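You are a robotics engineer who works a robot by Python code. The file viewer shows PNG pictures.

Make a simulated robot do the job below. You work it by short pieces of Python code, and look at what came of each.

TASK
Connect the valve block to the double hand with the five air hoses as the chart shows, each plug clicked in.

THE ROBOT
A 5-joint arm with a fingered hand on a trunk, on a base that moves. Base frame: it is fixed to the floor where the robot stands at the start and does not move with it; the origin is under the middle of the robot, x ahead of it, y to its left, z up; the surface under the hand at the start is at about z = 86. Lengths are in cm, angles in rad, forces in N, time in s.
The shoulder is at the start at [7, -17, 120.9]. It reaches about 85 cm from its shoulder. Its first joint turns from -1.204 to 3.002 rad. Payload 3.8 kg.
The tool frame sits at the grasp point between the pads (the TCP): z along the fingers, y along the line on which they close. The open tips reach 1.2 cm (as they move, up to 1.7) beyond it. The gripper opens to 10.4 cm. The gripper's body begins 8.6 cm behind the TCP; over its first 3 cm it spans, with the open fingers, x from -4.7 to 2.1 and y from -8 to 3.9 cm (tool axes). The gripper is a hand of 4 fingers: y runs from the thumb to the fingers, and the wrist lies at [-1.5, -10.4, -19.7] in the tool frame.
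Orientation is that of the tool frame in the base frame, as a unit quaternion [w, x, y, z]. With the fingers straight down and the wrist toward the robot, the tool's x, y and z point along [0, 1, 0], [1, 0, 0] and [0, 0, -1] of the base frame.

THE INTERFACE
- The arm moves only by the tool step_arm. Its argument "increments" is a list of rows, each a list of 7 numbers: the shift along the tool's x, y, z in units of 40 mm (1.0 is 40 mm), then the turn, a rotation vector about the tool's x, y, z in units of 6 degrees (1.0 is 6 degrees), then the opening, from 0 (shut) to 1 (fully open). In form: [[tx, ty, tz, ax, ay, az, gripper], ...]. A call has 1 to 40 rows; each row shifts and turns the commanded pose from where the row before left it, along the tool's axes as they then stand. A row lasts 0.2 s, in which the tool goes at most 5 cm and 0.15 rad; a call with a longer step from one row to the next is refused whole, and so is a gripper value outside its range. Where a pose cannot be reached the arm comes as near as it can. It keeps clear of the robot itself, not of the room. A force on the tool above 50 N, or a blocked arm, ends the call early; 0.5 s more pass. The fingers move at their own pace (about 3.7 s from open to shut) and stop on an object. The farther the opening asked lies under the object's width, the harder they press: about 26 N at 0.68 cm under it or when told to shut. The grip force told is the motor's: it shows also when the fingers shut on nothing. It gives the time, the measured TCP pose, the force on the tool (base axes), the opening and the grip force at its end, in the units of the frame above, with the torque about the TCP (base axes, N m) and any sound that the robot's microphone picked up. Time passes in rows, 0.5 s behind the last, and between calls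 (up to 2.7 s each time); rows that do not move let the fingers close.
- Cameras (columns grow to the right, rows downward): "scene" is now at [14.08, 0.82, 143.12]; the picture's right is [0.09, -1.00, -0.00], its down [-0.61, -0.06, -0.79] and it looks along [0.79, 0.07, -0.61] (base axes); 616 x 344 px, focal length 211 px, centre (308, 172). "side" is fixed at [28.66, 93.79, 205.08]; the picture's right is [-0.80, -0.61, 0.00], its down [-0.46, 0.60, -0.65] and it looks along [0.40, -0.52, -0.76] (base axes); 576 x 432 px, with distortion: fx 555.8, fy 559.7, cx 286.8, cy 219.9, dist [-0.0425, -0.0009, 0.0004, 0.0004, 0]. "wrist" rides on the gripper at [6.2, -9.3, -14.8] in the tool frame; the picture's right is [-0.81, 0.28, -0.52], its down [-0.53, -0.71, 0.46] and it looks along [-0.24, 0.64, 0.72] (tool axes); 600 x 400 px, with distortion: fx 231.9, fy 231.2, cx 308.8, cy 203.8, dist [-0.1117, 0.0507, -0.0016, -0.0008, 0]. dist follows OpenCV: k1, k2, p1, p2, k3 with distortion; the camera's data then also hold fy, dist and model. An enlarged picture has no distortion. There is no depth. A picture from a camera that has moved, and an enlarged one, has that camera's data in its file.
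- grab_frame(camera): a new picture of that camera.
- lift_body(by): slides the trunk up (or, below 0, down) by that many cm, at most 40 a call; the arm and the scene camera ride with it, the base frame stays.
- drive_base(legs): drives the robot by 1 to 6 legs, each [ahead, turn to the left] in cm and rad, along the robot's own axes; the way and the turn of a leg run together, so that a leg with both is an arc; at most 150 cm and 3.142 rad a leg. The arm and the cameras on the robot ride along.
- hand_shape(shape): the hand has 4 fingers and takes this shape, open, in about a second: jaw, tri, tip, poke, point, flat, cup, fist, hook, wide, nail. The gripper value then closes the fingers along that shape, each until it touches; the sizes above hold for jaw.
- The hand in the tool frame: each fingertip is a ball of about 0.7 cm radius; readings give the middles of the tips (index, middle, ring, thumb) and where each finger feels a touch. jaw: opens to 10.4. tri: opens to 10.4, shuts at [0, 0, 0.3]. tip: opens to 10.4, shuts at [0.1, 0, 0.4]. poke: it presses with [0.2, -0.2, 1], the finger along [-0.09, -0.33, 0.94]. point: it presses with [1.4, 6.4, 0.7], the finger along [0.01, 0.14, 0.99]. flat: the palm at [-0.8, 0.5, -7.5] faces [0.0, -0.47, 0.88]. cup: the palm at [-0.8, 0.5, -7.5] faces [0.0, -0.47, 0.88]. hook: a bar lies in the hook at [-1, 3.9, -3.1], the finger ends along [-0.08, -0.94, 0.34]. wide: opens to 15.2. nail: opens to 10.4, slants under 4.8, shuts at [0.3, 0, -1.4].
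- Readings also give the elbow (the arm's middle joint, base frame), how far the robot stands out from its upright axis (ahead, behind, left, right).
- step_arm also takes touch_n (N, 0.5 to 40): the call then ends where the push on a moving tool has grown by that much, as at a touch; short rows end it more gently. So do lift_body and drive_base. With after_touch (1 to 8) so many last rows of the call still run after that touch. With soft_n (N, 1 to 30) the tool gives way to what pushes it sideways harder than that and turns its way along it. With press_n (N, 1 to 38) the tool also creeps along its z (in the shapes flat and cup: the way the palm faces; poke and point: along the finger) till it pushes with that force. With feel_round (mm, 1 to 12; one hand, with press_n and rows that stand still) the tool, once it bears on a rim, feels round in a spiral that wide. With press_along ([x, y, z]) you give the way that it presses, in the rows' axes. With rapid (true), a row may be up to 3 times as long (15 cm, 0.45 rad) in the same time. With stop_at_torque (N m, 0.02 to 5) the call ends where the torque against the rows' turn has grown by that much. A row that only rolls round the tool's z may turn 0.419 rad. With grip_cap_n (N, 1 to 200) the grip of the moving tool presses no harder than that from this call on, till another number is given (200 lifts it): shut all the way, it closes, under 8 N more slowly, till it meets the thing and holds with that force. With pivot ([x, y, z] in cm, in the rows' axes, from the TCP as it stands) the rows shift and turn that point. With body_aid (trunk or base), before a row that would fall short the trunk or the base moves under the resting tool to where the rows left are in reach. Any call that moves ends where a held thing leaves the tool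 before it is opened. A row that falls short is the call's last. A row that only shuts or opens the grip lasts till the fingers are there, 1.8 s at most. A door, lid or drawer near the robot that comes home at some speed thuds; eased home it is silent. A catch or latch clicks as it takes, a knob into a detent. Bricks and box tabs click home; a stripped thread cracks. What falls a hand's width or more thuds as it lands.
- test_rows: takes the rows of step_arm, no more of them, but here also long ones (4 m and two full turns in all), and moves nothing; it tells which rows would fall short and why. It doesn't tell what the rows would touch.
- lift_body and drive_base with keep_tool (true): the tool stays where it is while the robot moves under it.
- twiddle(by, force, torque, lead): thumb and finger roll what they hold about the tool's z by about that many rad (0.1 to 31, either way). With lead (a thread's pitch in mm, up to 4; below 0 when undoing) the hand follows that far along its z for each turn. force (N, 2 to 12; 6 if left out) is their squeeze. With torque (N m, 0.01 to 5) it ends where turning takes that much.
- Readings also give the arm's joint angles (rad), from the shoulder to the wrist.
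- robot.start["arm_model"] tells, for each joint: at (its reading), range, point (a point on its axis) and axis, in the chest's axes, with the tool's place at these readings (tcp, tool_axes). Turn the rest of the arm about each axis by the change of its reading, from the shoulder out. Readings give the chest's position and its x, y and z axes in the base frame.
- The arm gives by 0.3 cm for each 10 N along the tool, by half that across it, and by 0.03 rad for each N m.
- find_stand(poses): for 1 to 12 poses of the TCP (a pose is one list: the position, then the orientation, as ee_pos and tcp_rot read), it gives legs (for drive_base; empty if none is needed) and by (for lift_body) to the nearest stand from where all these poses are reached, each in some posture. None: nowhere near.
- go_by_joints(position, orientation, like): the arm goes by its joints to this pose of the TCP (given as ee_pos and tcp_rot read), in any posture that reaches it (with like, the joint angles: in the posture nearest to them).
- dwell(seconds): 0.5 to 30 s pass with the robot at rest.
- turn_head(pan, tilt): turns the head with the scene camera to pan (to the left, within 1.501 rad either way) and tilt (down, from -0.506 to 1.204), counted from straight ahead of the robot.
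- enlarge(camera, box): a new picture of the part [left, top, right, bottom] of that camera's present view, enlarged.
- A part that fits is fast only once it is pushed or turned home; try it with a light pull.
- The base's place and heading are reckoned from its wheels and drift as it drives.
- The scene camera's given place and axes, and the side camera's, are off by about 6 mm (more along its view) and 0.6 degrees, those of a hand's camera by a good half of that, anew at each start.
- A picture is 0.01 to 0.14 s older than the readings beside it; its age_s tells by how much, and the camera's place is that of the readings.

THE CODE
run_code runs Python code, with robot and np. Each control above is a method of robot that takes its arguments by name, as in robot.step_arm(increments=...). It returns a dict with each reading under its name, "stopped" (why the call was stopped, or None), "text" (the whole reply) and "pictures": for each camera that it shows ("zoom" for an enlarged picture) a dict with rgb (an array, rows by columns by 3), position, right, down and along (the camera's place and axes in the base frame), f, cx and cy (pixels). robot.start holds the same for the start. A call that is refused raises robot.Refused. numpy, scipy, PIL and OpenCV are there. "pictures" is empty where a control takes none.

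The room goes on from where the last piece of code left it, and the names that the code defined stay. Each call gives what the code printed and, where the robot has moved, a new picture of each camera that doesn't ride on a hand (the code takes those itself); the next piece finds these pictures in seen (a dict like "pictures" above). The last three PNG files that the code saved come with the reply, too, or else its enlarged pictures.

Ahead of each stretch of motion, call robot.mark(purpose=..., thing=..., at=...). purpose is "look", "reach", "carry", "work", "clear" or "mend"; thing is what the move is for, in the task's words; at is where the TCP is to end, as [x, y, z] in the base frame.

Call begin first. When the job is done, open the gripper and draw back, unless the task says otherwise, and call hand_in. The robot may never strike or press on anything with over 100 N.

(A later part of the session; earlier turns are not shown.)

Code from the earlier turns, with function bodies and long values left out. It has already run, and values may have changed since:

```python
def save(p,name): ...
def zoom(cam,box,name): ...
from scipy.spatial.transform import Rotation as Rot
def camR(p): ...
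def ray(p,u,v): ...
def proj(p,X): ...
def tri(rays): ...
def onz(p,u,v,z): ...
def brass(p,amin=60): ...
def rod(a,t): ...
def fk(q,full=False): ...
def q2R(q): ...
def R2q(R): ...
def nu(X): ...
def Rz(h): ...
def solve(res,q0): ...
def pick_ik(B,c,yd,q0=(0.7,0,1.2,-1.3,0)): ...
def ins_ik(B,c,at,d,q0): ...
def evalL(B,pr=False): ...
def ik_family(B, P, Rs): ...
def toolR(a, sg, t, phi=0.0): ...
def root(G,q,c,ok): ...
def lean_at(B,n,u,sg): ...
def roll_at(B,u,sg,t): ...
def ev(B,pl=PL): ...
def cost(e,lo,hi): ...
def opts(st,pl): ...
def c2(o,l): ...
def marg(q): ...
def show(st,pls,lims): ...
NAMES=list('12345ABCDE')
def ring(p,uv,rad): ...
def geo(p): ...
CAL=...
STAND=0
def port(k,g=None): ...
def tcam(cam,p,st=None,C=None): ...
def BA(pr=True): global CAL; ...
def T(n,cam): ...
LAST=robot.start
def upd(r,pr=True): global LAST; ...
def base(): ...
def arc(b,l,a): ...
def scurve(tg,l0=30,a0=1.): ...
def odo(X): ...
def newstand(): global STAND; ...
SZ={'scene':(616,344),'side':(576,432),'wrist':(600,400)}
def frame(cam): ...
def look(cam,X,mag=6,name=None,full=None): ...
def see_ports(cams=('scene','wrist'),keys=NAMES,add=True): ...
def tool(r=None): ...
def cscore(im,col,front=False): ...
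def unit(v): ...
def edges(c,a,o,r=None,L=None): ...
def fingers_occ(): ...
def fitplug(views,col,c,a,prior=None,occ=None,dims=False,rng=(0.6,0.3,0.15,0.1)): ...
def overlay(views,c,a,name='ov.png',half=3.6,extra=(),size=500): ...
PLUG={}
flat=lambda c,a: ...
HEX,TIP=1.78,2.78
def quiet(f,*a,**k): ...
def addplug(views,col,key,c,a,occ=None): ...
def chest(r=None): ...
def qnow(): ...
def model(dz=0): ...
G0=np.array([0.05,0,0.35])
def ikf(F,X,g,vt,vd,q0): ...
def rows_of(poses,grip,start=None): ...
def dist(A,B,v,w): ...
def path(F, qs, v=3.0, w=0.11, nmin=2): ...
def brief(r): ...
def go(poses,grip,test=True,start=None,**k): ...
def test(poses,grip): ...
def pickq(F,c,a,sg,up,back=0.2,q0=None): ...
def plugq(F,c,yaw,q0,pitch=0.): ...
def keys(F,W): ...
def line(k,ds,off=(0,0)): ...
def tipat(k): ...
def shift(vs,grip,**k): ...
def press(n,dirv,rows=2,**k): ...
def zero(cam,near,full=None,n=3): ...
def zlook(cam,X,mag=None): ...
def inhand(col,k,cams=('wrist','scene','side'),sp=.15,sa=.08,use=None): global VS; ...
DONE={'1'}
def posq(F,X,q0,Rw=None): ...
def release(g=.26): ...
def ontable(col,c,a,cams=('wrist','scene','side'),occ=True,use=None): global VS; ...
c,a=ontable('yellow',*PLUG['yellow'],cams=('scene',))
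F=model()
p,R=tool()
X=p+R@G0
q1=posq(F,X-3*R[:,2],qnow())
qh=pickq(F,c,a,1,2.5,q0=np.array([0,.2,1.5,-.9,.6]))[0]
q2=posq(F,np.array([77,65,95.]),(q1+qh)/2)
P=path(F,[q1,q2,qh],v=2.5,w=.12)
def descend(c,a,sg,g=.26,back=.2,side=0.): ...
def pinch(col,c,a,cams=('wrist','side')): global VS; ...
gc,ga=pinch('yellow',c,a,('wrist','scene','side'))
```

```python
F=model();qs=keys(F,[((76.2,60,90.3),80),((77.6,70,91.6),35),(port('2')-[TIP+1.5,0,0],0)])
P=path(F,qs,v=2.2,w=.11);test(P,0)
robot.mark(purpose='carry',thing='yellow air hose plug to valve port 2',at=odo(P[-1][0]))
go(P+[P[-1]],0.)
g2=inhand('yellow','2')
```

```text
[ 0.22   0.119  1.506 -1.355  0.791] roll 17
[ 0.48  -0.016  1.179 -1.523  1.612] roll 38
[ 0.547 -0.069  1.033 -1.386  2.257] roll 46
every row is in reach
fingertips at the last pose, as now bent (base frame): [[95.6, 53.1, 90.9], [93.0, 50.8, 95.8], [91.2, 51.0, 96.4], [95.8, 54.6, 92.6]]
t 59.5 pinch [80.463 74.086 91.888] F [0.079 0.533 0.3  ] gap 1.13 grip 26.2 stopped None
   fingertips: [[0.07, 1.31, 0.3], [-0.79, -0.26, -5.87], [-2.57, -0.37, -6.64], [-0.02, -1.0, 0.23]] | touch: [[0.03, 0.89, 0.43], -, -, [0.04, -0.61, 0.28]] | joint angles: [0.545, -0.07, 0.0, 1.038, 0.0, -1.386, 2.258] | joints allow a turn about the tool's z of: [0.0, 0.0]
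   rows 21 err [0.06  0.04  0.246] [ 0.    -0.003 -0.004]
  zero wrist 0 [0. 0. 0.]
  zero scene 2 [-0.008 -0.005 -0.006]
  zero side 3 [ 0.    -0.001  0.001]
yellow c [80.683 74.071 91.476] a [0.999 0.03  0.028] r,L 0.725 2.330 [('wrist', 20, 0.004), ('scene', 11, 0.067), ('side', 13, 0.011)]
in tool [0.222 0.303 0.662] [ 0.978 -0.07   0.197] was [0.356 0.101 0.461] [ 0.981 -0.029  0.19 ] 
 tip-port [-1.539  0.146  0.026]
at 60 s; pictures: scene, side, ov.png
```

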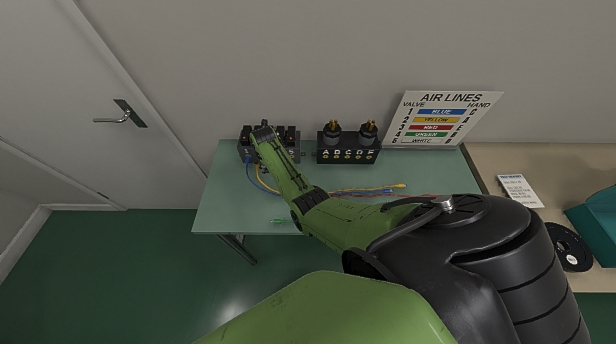

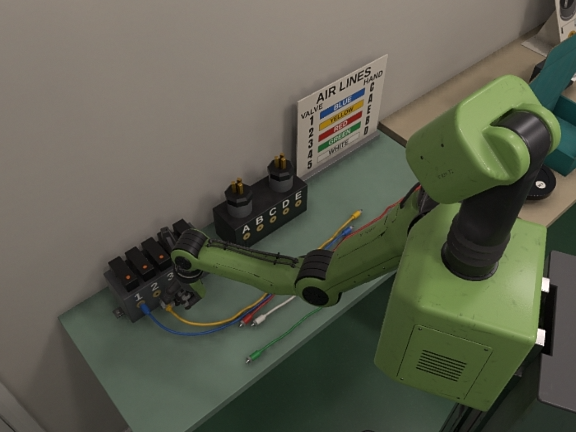

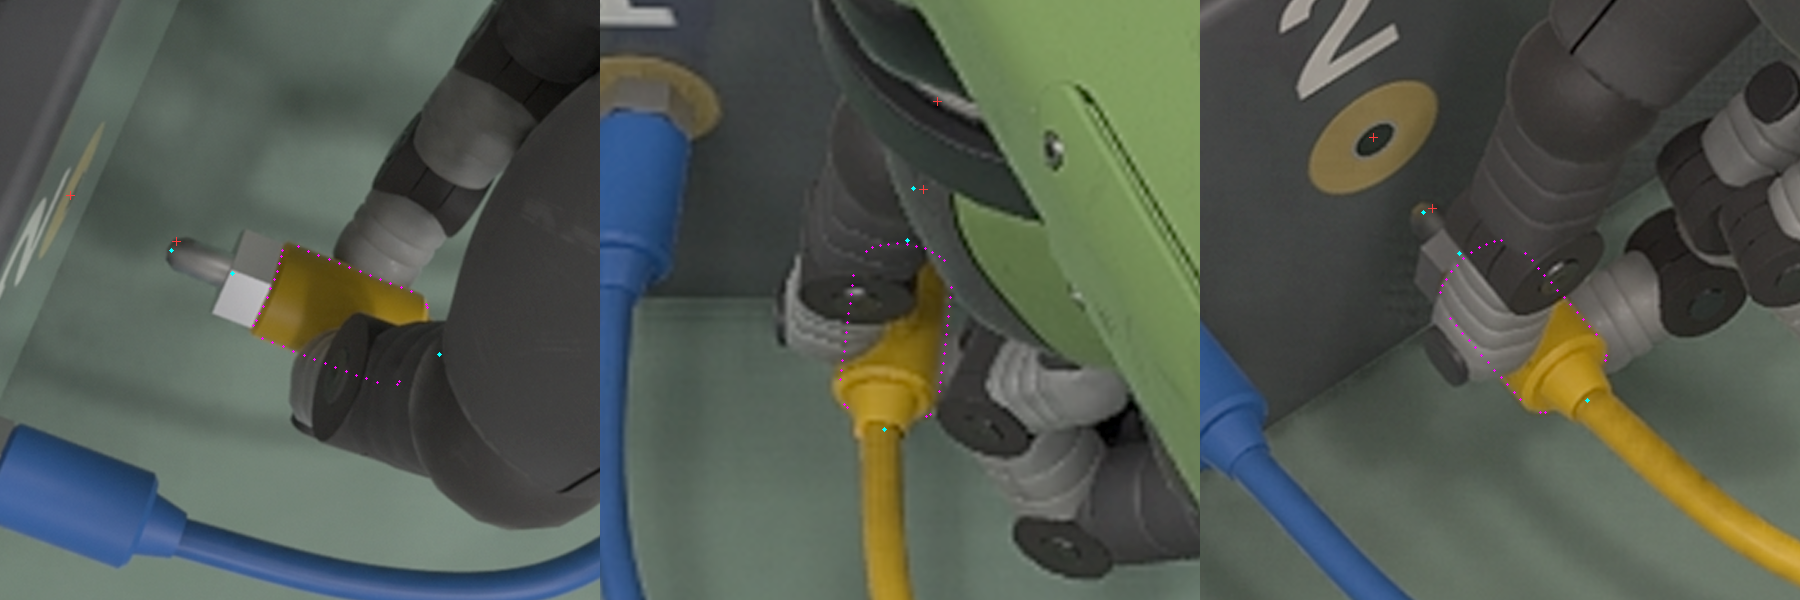

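```python
cb=port('1')-[HEX,0,0];vs=[zlook(cam,cb) for cam in('wrist','scene','side')]
fitplug(vs,'blue',cb,[1,0,0],None,None,True)
cb1,ab1=fitplug(vs,'blue',cb,[1,0,0],lambda c,a:[(c[2]-cb[2])/.01,a[2]/.01],None,True)
for v in vs: fitplug([v],'blue',cb,[1,0,0],lambda c,a:[(c[2]-cb[2])/.01,a[2]/.002],None,True)
overlay(vs,cb1,ab1,half=3,size=600,extra=[port('1')]);
```

```text
zero wrist 0 [0. 0. 0.]
  zero scene 2 [-0.008 -0.007 -0.005]
  zero side 3 [ 0.001 -0.001  0.001]
blue c [83.215 78.425 91.282] a [ 0.997 -0.008  0.076] r,L 0.726 2.356 [('wrist', 39, 0.009), ('scene', 39, 0.065), ('side', 39, 0.022)]
blue c [83.208 78.422 91.29 ] a [ 0.998 -0.001  0.06 ] r,L 0.726 2.347 [('wrist', 39, 0.009), ('scene', 39, 0.065), ('side', 39, 0.022)]
blue c [83.072 78.281 91.527] a [0.999 0.033 0.   ] r,L 0.711 2.517 [('wrist', 35, 0.002)]
blue c [83.07  78.427 91.527] a [1.    0.028 0.   ] r,L 0.736 2.373 [('scene', 39, 0.016)]
blue c [83.099 78.473 91.527] a [1.    0.018 0.   ] r,L 0.742 2.336 [('side', 39, 0.008)]
at 60 s; pictures: ov.png
```

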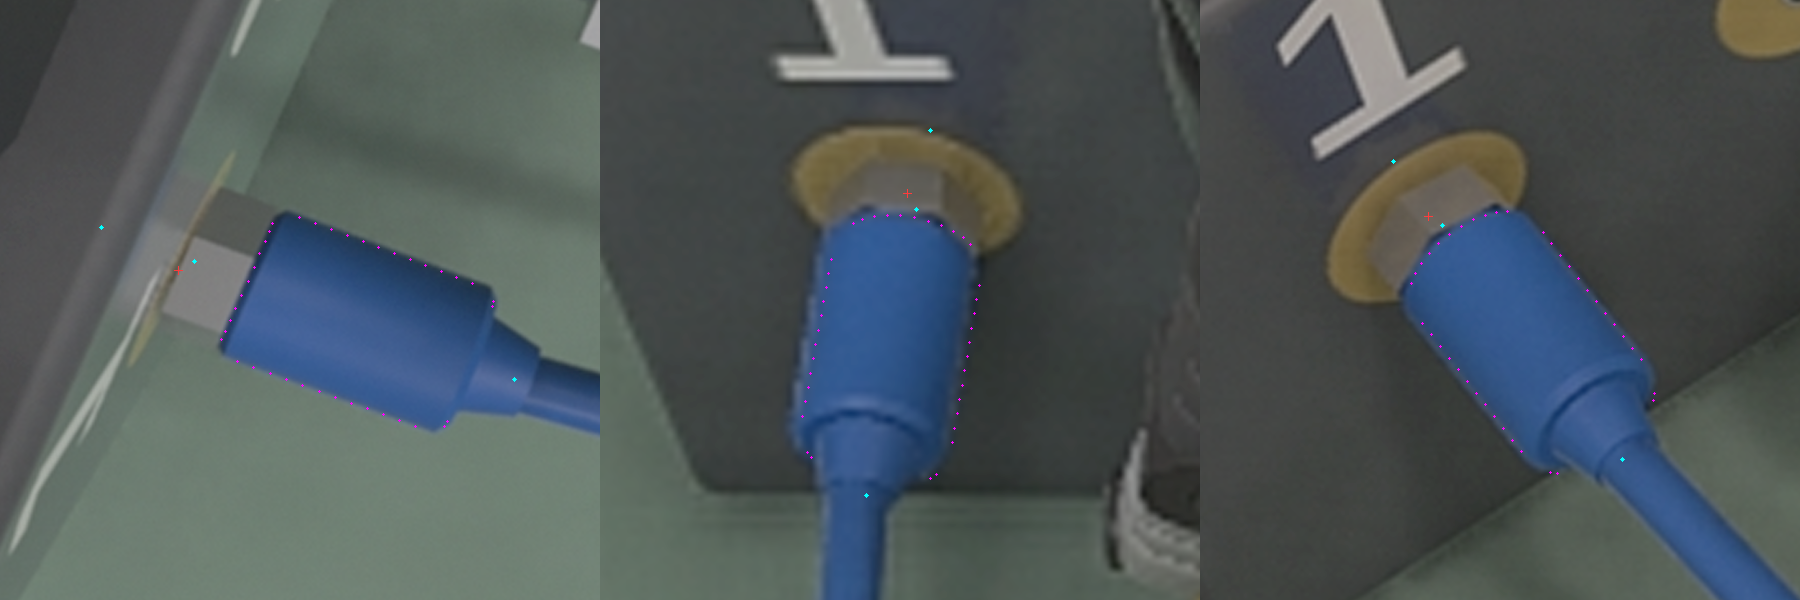

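```python
SEAT={'1':('blue',np.array([83.08,78.45,91.527]))}
zero0=zero
def zero(cam,near,full=None,n=3):
    full=frame(cam) if full is None else full;e=quiet(zero0,cam,near,full,n)
    if not e.any() and SEAT:
        k=min(SEAT,key=lambda k:abs(SEAT[k][1][1]-near[1]));col,X=SEAT[k]
        if abs(X[1]-near[1])<10:
            v=look(cam,X,3.5 if cam=='wrist' else 6,full=full);c1,_=fitplug([v],col,X,[1,0,0],lambda c,a:[(c[2]-X[2])/.01,a[2]/.002],fingers_occ())
            if np.linalg.norm(X-c1)<.45: e=Rz(-CAL['st'][0 if cam=='side' else STAND][2])@(X-c1)
    print('  zero',cam,e);return e
TIP=2.83
g2=inhand('yellow','2')
```

```text
blue c [83.175 78.285 91.524] a [1.    0.029 0.   ] r,L 0.722 2.330 [('wrist', 39, 0.011)]
  zero wrist [-0.055  0.182  0.003]
  zero scene [-0.009 -0.003 -0.005]
  zero side [ 0.    -0.001  0.001]
yellow c [80.574 74.156 91.672] a [ 0.999  0.05  -0.015] r,L 0.724 2.330 [('wrist', 24, 0.01), ('scene', 17, 0.052), ('side', 13, 0.022)]
in tool [0.124 0.105 0.568] [ 0.969 -0.053  0.24 ] was [0.356 0.101 0.461] [ 0.981 -0.029  0.19 ] 
 tip-port [-1.6    0.291  0.104]
at 60 s; pictures: ov.png
```

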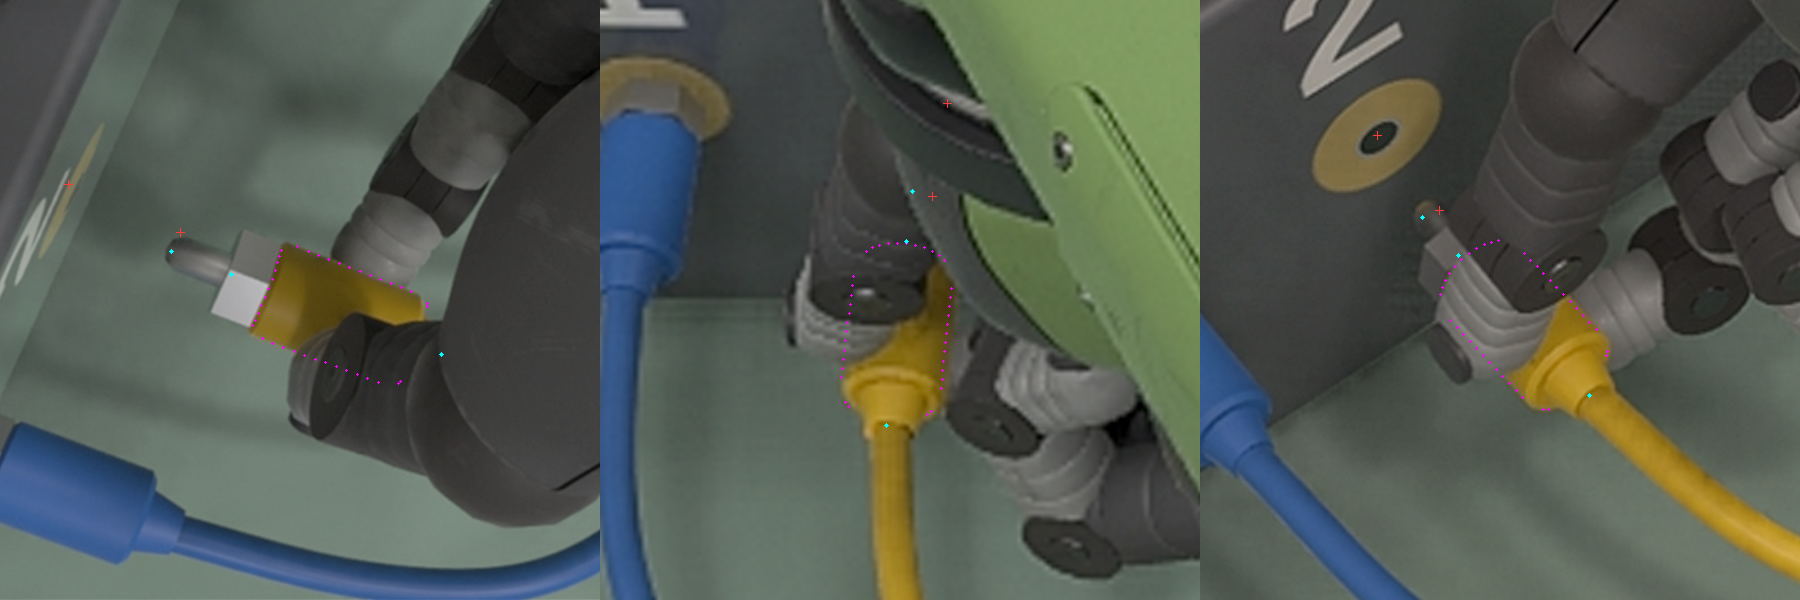

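```python
gc,ga=g2;p,R=tool();gc=gc+R.T@[0,-.04,.08]
def feed(col,k,**kw):
    robot.mark(purpose='work',thing=f'push {col} air hose plug into {"valve" if k in "12345" else "hand"} port {k}',at=odo(port(k)-[2,0,0]))
    d0=tipat(k)[0];ds=[d for d in [-2.5,-2.1,-1.7,-1.3,-.95,-.65,-.4,-.2,-.05,.1,.25,.4,.55,.7,.85] if d>d0+.2]
    go(line(k,ds),0.,touch_n=4);print('tip by arm',tipat(k));return inhand(col,k,**kw)
g2=feed('yellow','2')
```

```text
t 62.7 pinch [82.196 74.068 91.541] F [-1.639  0.845  0.1  ] gap 1.13 grip 25.8 stopped stopped in row 11: the force on the tool changed by as much as was asked; the commanded pose now lies on the row's line, as far along as the tool got
   fingertips: [[0.06, 1.11, 0.32], [-0.79, -0.26, -5.87], [-2.57, -0.37, -6.64], [0.01, -1.08, 0.28]] | touch: [[-0.08, 0.87, 0.43], -, -, [0.0, -0.58, 0.29]] | joint angles: [0.592, -0.056, 0.0, 0.946, 0.0, -1.325, 2.3] | joints allow a turn about the tool's z of: [0.0, 0.0] | stopped in row 11: the force on the tool changed by as much as was asked; the commanded pose now lies on the row's line, as far along as the tool got
   rows 12 err [-0.708  0.083 -0.121] [0.005 0.    0.006]
tip by arm [ 0.141  0.104 -0.12 ]
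blue c [83.176 78.089 91.525] a [0.999 0.036 0.   ] r,L 0.712 2.330 [('wrist', 39, 0.005)]
  zero wrist [-0.01   0.373  0.002]
  zero scene [-0.007 -0.009 -0.002]
  zero side [ 0.002 -0.002  0.002]
yellow c [82.421 74.088 91.46 ] a [ 1.    0.02 -0.01] r,L 0.725 2.330 [('wrist', 20, 0.007), ('scene', 13, 0.046), ('side', 11, 0.023)]
in tool [0.254 0.034 0.472] [ 0.965 -0.056  0.256] was [0.139 0.075 0.485] [ 0.969 -0.053  0.24 ] 
 tip-port [ 0.25   0.138 -0.095]
at 63 s; pictures: scene, side, ov.png
```

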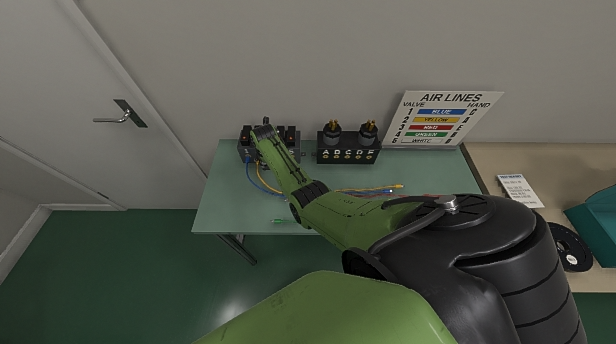

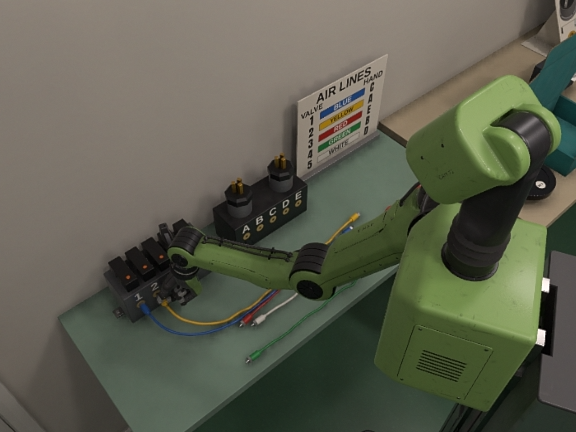

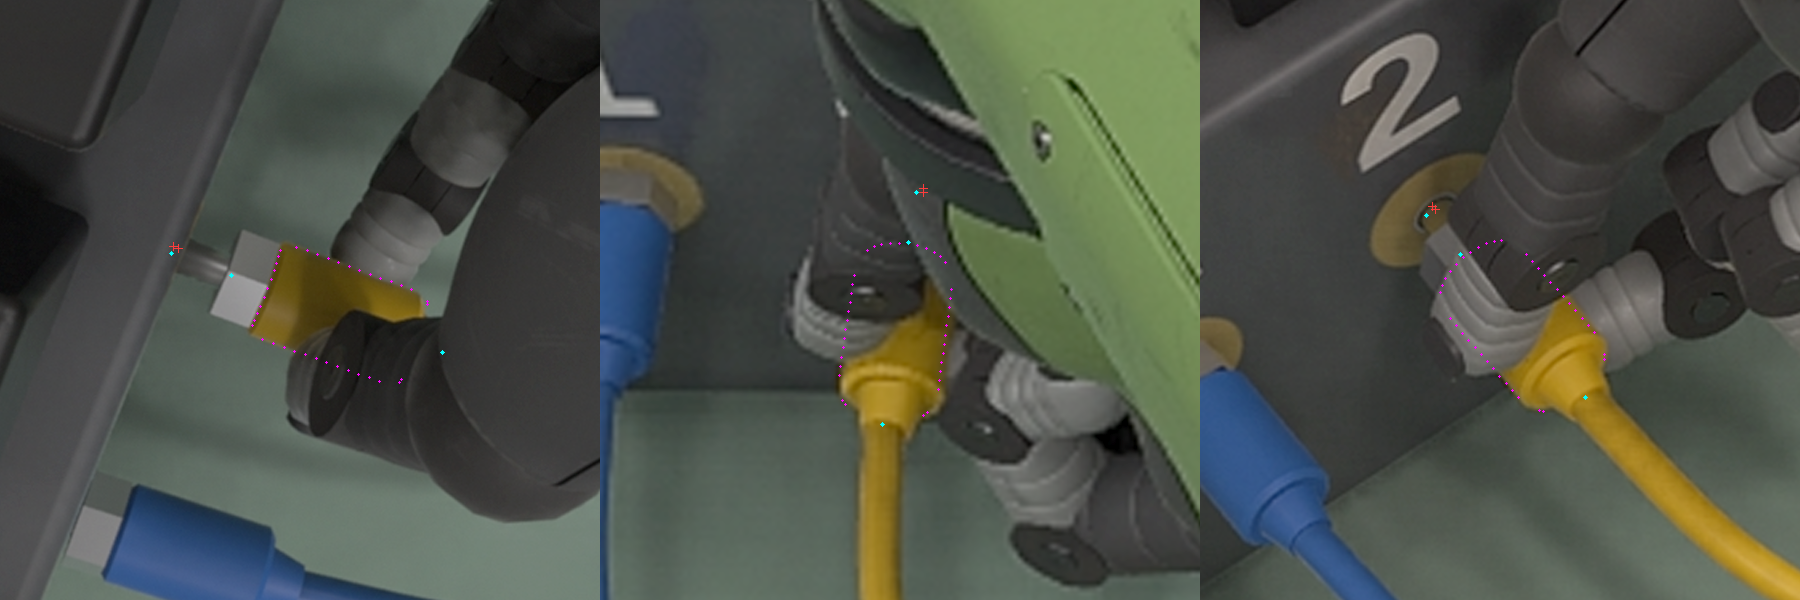

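```python
def home(col,k,d=1.8,lat=(0,0)):
    r=shift([[x,lat[0]*min(1,x/.5),lat[1]*min(1,x/.5)] for x in np.arange(.12,d+.01,.12)],0.,touch_n=20)
    ok='snap' in r['text'] or 'click' in r['text']
    if ok:
        robot.mark(purpose='work',thing=f'light pull on {col} plug in port {k}',at=LAST['ee_pos'])
        press(4,[-1,0,0],7)
    print('SNAP' if ok else 'no snap',tipat(k));return ok
ok=home('yellow','2');g2=inhand('yellow','2')
look('side',[70,62,87],4,'s1');
```

```text
t 66.1 pinch [83.219 73.863 91.445] F [-16.803  -1.515   0.3  ] gap 1.07 grip 26.3 stopped None
   fingertips: [[0.06, 1.11, 0.32], [-0.79, -0.26, -5.87], [-2.57, -0.37, -6.64], [-0.84, -0.95, 0.13]] | touch: [[0.01, 0.94, 0.35], -, -, [-0.69, -0.34, 0.2]] | joint angles: [0.656, -0.047, 0.0, 0.826, 0.0, -1.286, 2.302] | joints allow a turn about the tool's z of: [0.0, 0.0]
   rows 15 err [-0.776 -0.199 -0.09 ] [-0.022  0.008 -0.006]
no snap [ 1.162 -0.122 -0.242]
blue c [83.135 78.202 91.525] a [0.999 0.035 0.   ] r,L 0.711 2.330 [('wrist', 39, 0.005)]
  zero wrist [0.003 0.254 0.002]
  zero scene [-0.005 -0.004 -0.003]
  zero side [ 0.002 -0.002  0.003]
yellow c [82.642 73.958 91.196] a [0.994 0.067 0.087] r,L 0.725 2.330 [('wrist', 18, 0.014), ('scene', 12, 0.031), ('side', 13, 0.036)]
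in tool [-0.56   0.146  0.451] [ 0.961 -0.168  0.219] was [0.139 0.075 0.485] [ 0.969 -0.053  0.24 ] 
 tip-port [ 0.455  0.14  -0.085]
at 66 s; pictures: scene, side, ov.png, s1.png
```

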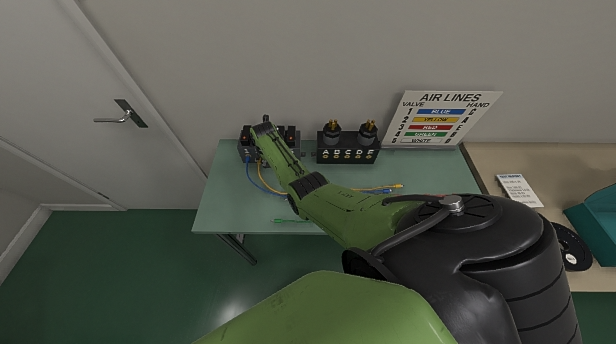

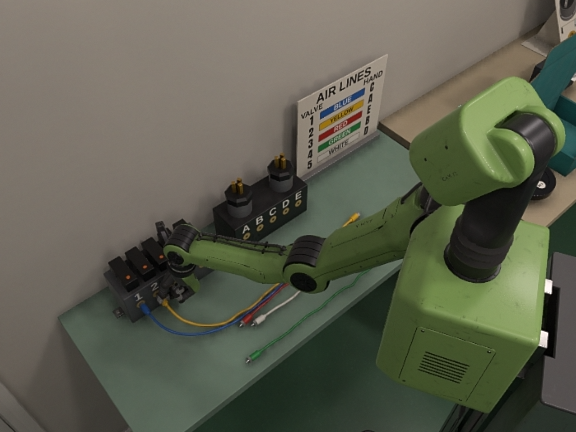

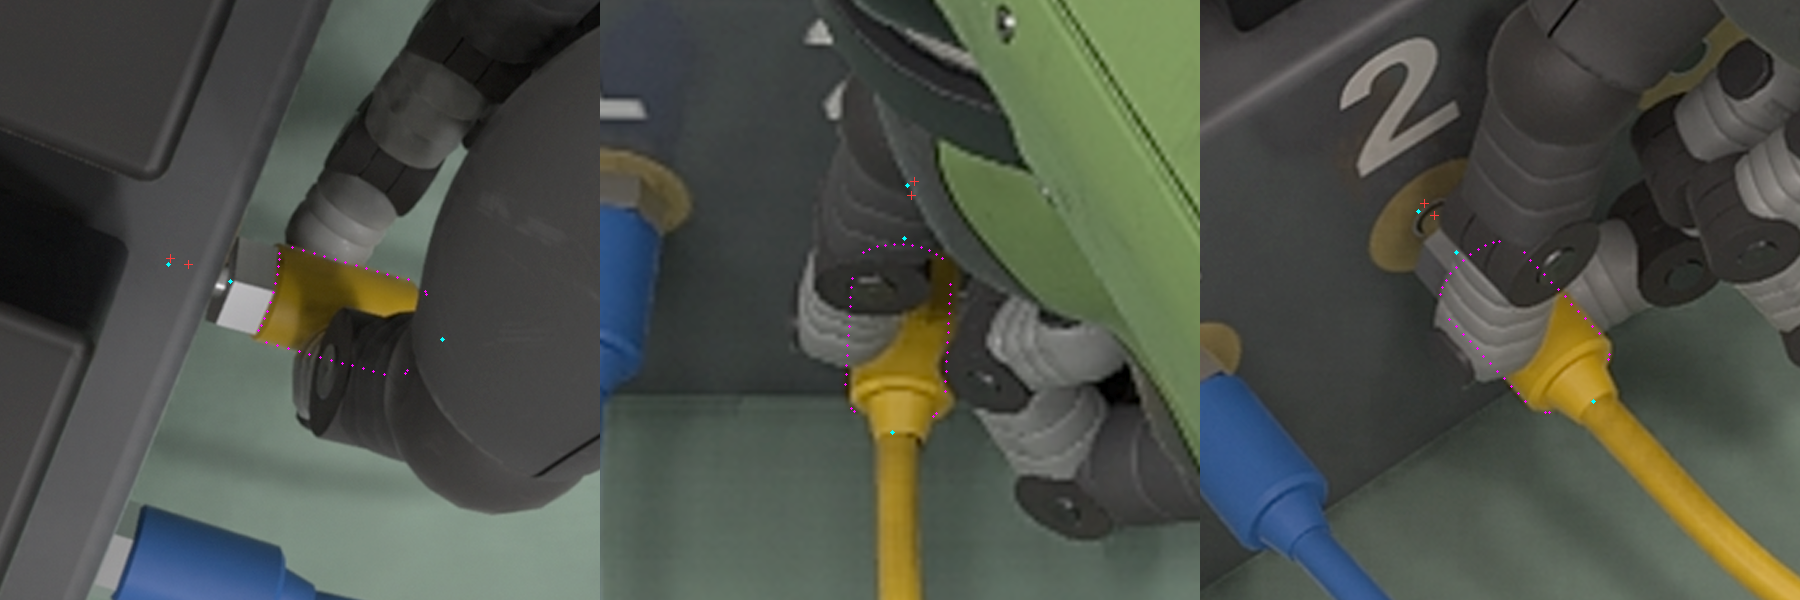

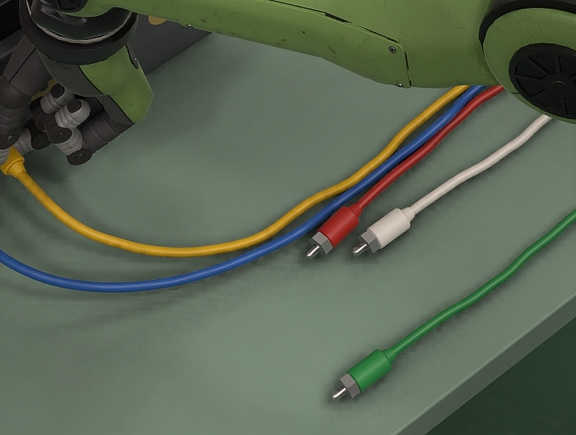

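```python
r=shift([[.05*i,.05*i,.08*i] for i in range(1,5)]+[[.2,.2,.32]],0.,touch_n=10)
gc,ga=g2;g2=inhand('yellow','2')
```

```text
t 67.5 pinch [83.387 73.759 91.284] F [-15.574  -4.101  -4.3  ] gap 1.02 grip 26.2 stopped None
   fingertips: [[0.13, 1.31, 0.34], [-0.79, -0.26, -5.87], [-2.57, -0.37, -6.64], [-1.07, -0.79, 0.05]] | touch: [[-0.07, 0.86, 0.42], -, -, [-0.9, -0.35, 0.27]] | joint angles: [0.665, -0.047, 0.0, 0.815, 0.0, -1.29, 2.306] | joints allow a turn about the tool's z of: [0.0, 0.0]
   rows 5 err [-0.031 -0.304 -0.48 ] [ 0.001  0.005 -0.002]
blue c [83.278 78.211 91.524] a [0.999 0.034 0.   ] r,L 0.723 2.330 [('wrist', 39, 0.01)]
  zero wrist [-0.138  0.279  0.003]
  zero scene [ 0.001 -0.004  0.001]
  zero side [ 0.002  0.01  -0.005]
yellow c [82.669 73.881 91.14 ] a [0.989 0.077 0.127] r,L 0.725 2.330 [('wrist', 23, 0.009), ('scene', 16, 0.065), ('side', 11, 0.033)]
in tool [-0.689  0.064  0.367] [ 0.958 -0.208  0.195] was [-0.56   0.146  0.451] [ 0.961 -0.168  0.219] 
 tip-port [ 0.468  0.091 -0.027]
at 68 s; pictures: scene, side, ov.png
```

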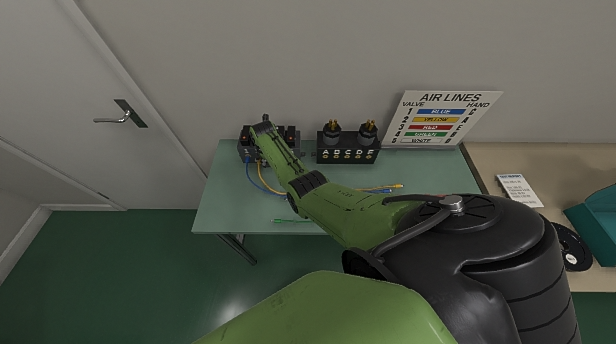

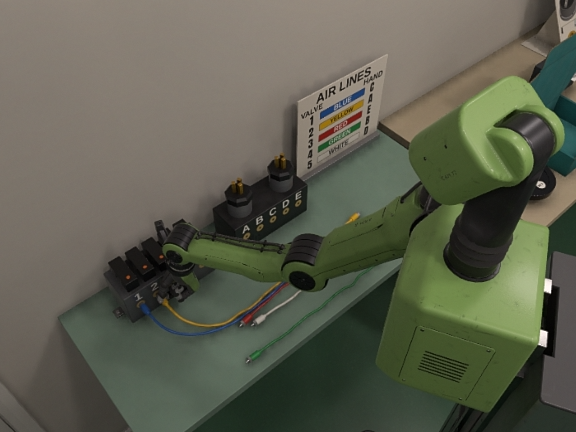

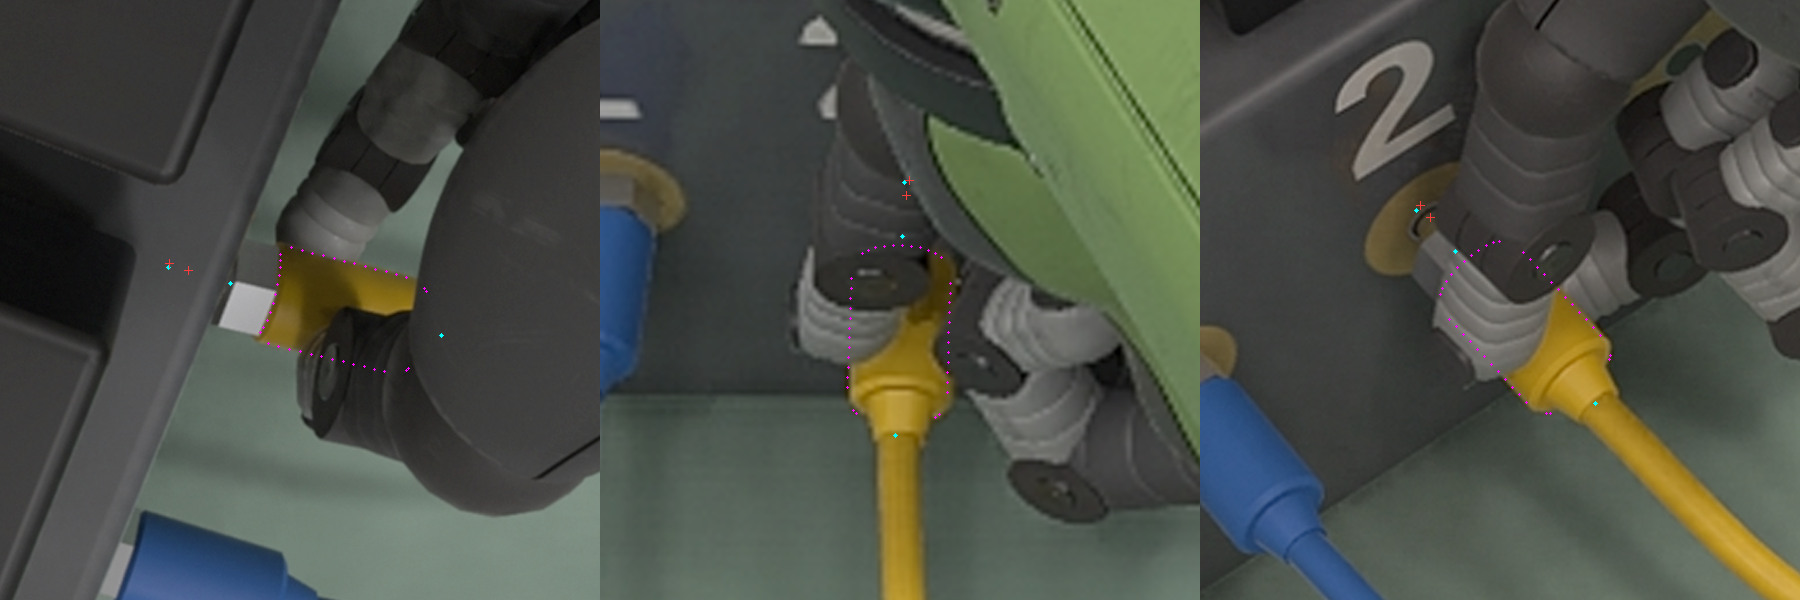

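```python
robot.mark(purpose='mend',thing='cocked yellow plug in valve port 2',at=LAST['ee_pos'])
r=shift([np.array([-.7,-.15,-.22])*i/4 for i in range(1,5)],0.)
r=upd(robot.step_arm(increments=[[0,0,0,0,0,0,0.]]*4,grip_cap_n=7),False);brief(r)
gc,ga=g2;g2=inhand('yellow','2')
```

```text
t 68.7 pinch [83.259 73.832 91.357] F [-7.354 -2.359 -1.4  ] gap 1.03 grip 25.8 stopped None
   fingertips: [[0.13, 1.31, 0.34], [-0.79, -0.26, -5.87], [-2.57, -0.37, -6.64], [-0.81, -0.87, 0.12]] | touch: [[-0.02, 0.93, 0.48], -, -, [-0.87, -0.41, 0.16]] | joint angles: [0.641, -0.047, 0.0, 0.859, 0.0, -1.297, 2.304] | joints allow a turn about the tool's z of: [0.0, 0.0]
   rows 4 err [0.57  0.222 0.29 ] [ 0.007 -0.01  -0.002]
t 70.0 pinch [83.355 73.774 91.468] F [-4.645 -2.95   1.1  ] gap 1.18 grip 6.4 stopped None
   mean force: [-7.44, -1.26, -0.07] | fingertips: [[-0.01, 1.42, 0.41], [-0.79, -0.26, -5.87], [-2.57, -0.37, -6.64], [-0.4, -0.98, 0.2]] | touch: [[0.07, 0.89, 0.39], -, -, [-0.31, -0.5, 0.31]] | joint angles: [0.642, -0.047, 0.0, 0.857, 0.0, -1.295, 2.302] | joints allow a turn about the tool's z of: [0.0, 0.0]
blue c [83.178 78.355 91.524] a [0.999 0.033 0.   ] r,L 0.722 2.330 [('wrist', 39, 0.01)]
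  zero wrist [-0.074  0.115  0.003]
  zero scene [-0.002 -0.006  0.   ]
  zero side [ 0.004 -0.001  0.002]
yellow c [82.657 73.949 91.274] a [0.994 0.044 0.099] r,L 0.726 2.330 [('wrist', 16, 0.006), ('scene', 21, 0.037), ('side', 18, 0.03)]
in tool [-0.688  0.055  0.437] [ 0.967 -0.154  0.201] was [-0.689  0.064  0.367] [ 0.958 -0.208  0.195] 
 tip-port [0.471 0.066 0.028]
at 70 s; pictures: scene, side, ov.png
```

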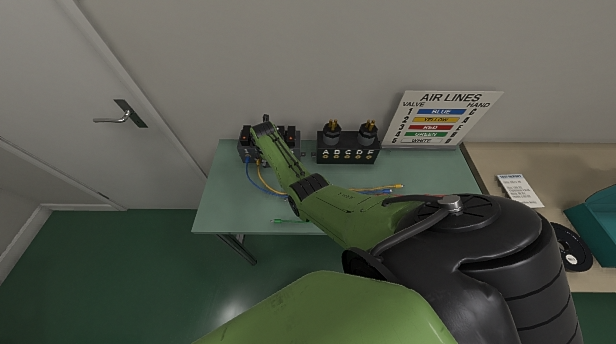

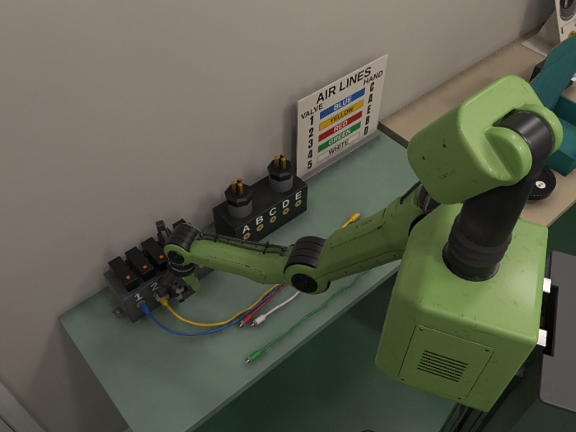

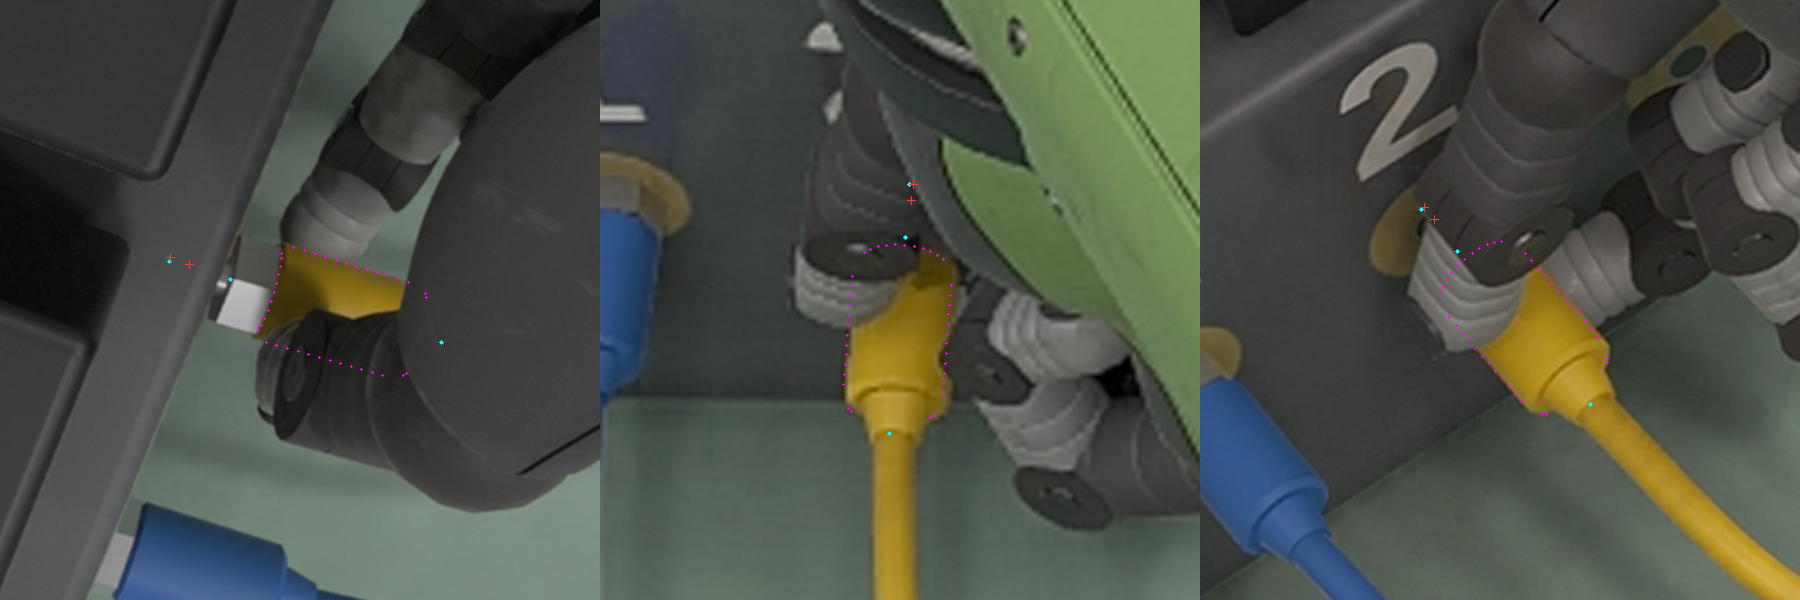

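```python
F=model();p,R=tool();gp=np.array([0,0.05,0.55]);X=p+R@gp;a0=R.T@[1,0,0];print(X,a0)
t1=np.radians(38);a1=np.array([np.cos(t1),0,np.sin(t1)]);q=qnow();P=[]
for w in [.05,.15,.3,.45,.6,.75,.87,.96,1]:
    q,e=ikf(F,X+np.array([-.15,.03,.15])*min(1,3*w),gp,unit(a0*(1-w)+a1*w),np.array([1.,0,0]),q);P.append(F(q))
print(q,e,np.degrees(np.arcsin(-P[-1][1][2,1])));test(P,0)
r=go(P,0.,grip_cap_n=4)
p,R=tool();gc=R.T@(np.array([82.65,74,91.45])-p);ga=R.T@[1,0,0]
g2=inhand('yellow','2',sp=.25,sa=.15)
```

```text
[83.352 73.888 91.289] [ 0.97  -0.053  0.239]
[ 0.336 -0.073  1.165 -0.86   2.627] 1.5445476225655218e-11 67.4063567938411
every row is in reach
fingertips at the last pose, as now bent (base frame): [[98.6, 52.8, 90.4], [93.4, 50.4, 93.6], [91.8, 51.3, 93.5], [98.4, 53.8, 92.6]]
t 72.3 pinch [83.367 73.979 91.658] F [-0.263 -3.659 -1.7  ] gap 1.43 grip 3.8 stopped None
   fingertips: [[0.15, 1.39, 0.35], [-0.81, -0.36, -5.58], [-2.51, -0.49, -6.23], [-0.26, -1.07, 0.14]] | touch: [[0.01, 0.97, 0.48], -, -, [-0.28, -0.56, 0.32]] | joint angles: [0.34, -0.073, 0.0, 1.157, 0.0, -0.848, 2.632] | joints allow a turn about the tool's z of: [0.0, 0.0]
   rows 9 err [0.248 0.215 0.098] [ 0.006 -0.003 -0.001]
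  zero wrist [0.032 0.145 0.042]
  zero scene [ 0.003 -0.003  0.004]
  zero side [ 0.004 -0.002  0.002]
yellow c [82.712 74.214 91.289] a [ 0.996 -0.053  0.071] r,L 0.726 2.330 [('wrist', 17, 0.003), ('scene', 15, 0.056), ('side', 19, 0.019)]
in tool [-0.686  0.251  0.226] [ 0.83  -0.044  0.555] was [-0.575  0.183 -0.015] [0.787 0.002 0.617] 
 tip-port [ 0.531  0.057 -0.036]
at 72 s; pictures: scene, side, ov.png
```

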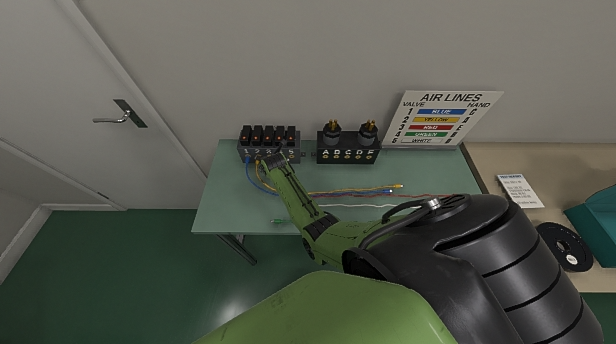

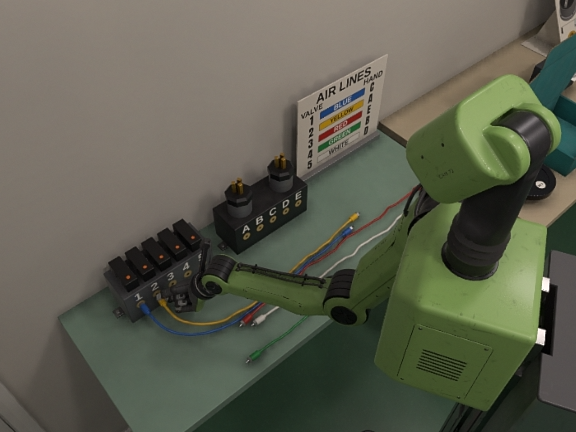

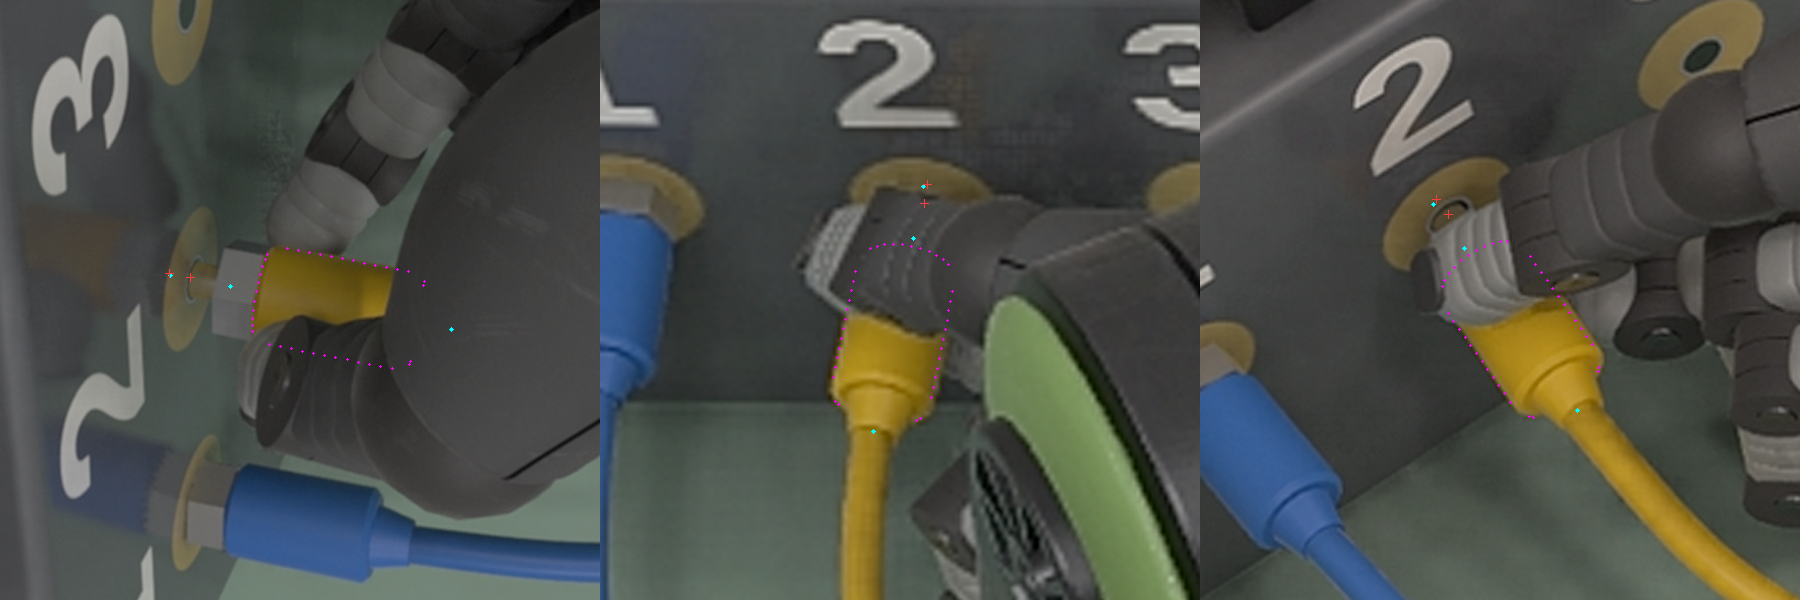

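```python
p,R=tool();lat=np.array([0,-.4,-.15]);mv=R@[-.98,.1,-.4];print(mv)
r=shift([lat*.5,lat,lat,lat,lat+mv*.3,lat+mv*.7,lat+mv],[0,0,.2,.2,.2,.2,.2])
p,R=tool();gc=R.T@(np.array([82.65,74,91.45])-p);ga=R.T@[1,0,0]
g2=inhand('yellow','2',sp=.25,sa=.15)
```

```text
[-1.018  0.23  -0.204]
t 74.8 pinch [82.492 73.772 91.33 ] F [-0.305  0.853  0.5  ] gap 2.0 grip 0.1 stopped None
   fingertips: [[0.01, 1.73, 0.46], [-0.92, -0.48, -4.81], [-2.48, -0.66, -5.6], [0.01, -1.75, 0.23]] | joint angles: [0.311, -0.079, 0.0, 1.187, 0.0, -0.846, 2.628] | joints allow a turn about the tool's z of: [0.0, 0.0]
   rows 7 err [ 0.142 -0.038  0.024] [ 0.007 -0.    -0.001]
  zero wrist [0.06  0.098 0.035]
  zero scene [0.002 0.001 0.003]
  zero side [0.007 0.011 0.   ]
yellow c [82.744 74.022 91.169] a [0.996 0.011 0.093] r,L 0.726 2.330 [('wrist', 27, 0.003), ('scene', 7, 0.021), ('side', 13, 0.013)]
in tool [0.068 0.057 0.736] [ 0.798 -0.088  0.597] was [ 0.072 -0.196  0.58 ] [0.786 0.002 0.618] 
 tip-port [ 0.562  0.046 -0.096]
at 75 s; pictures: scene, side, ov.png
```

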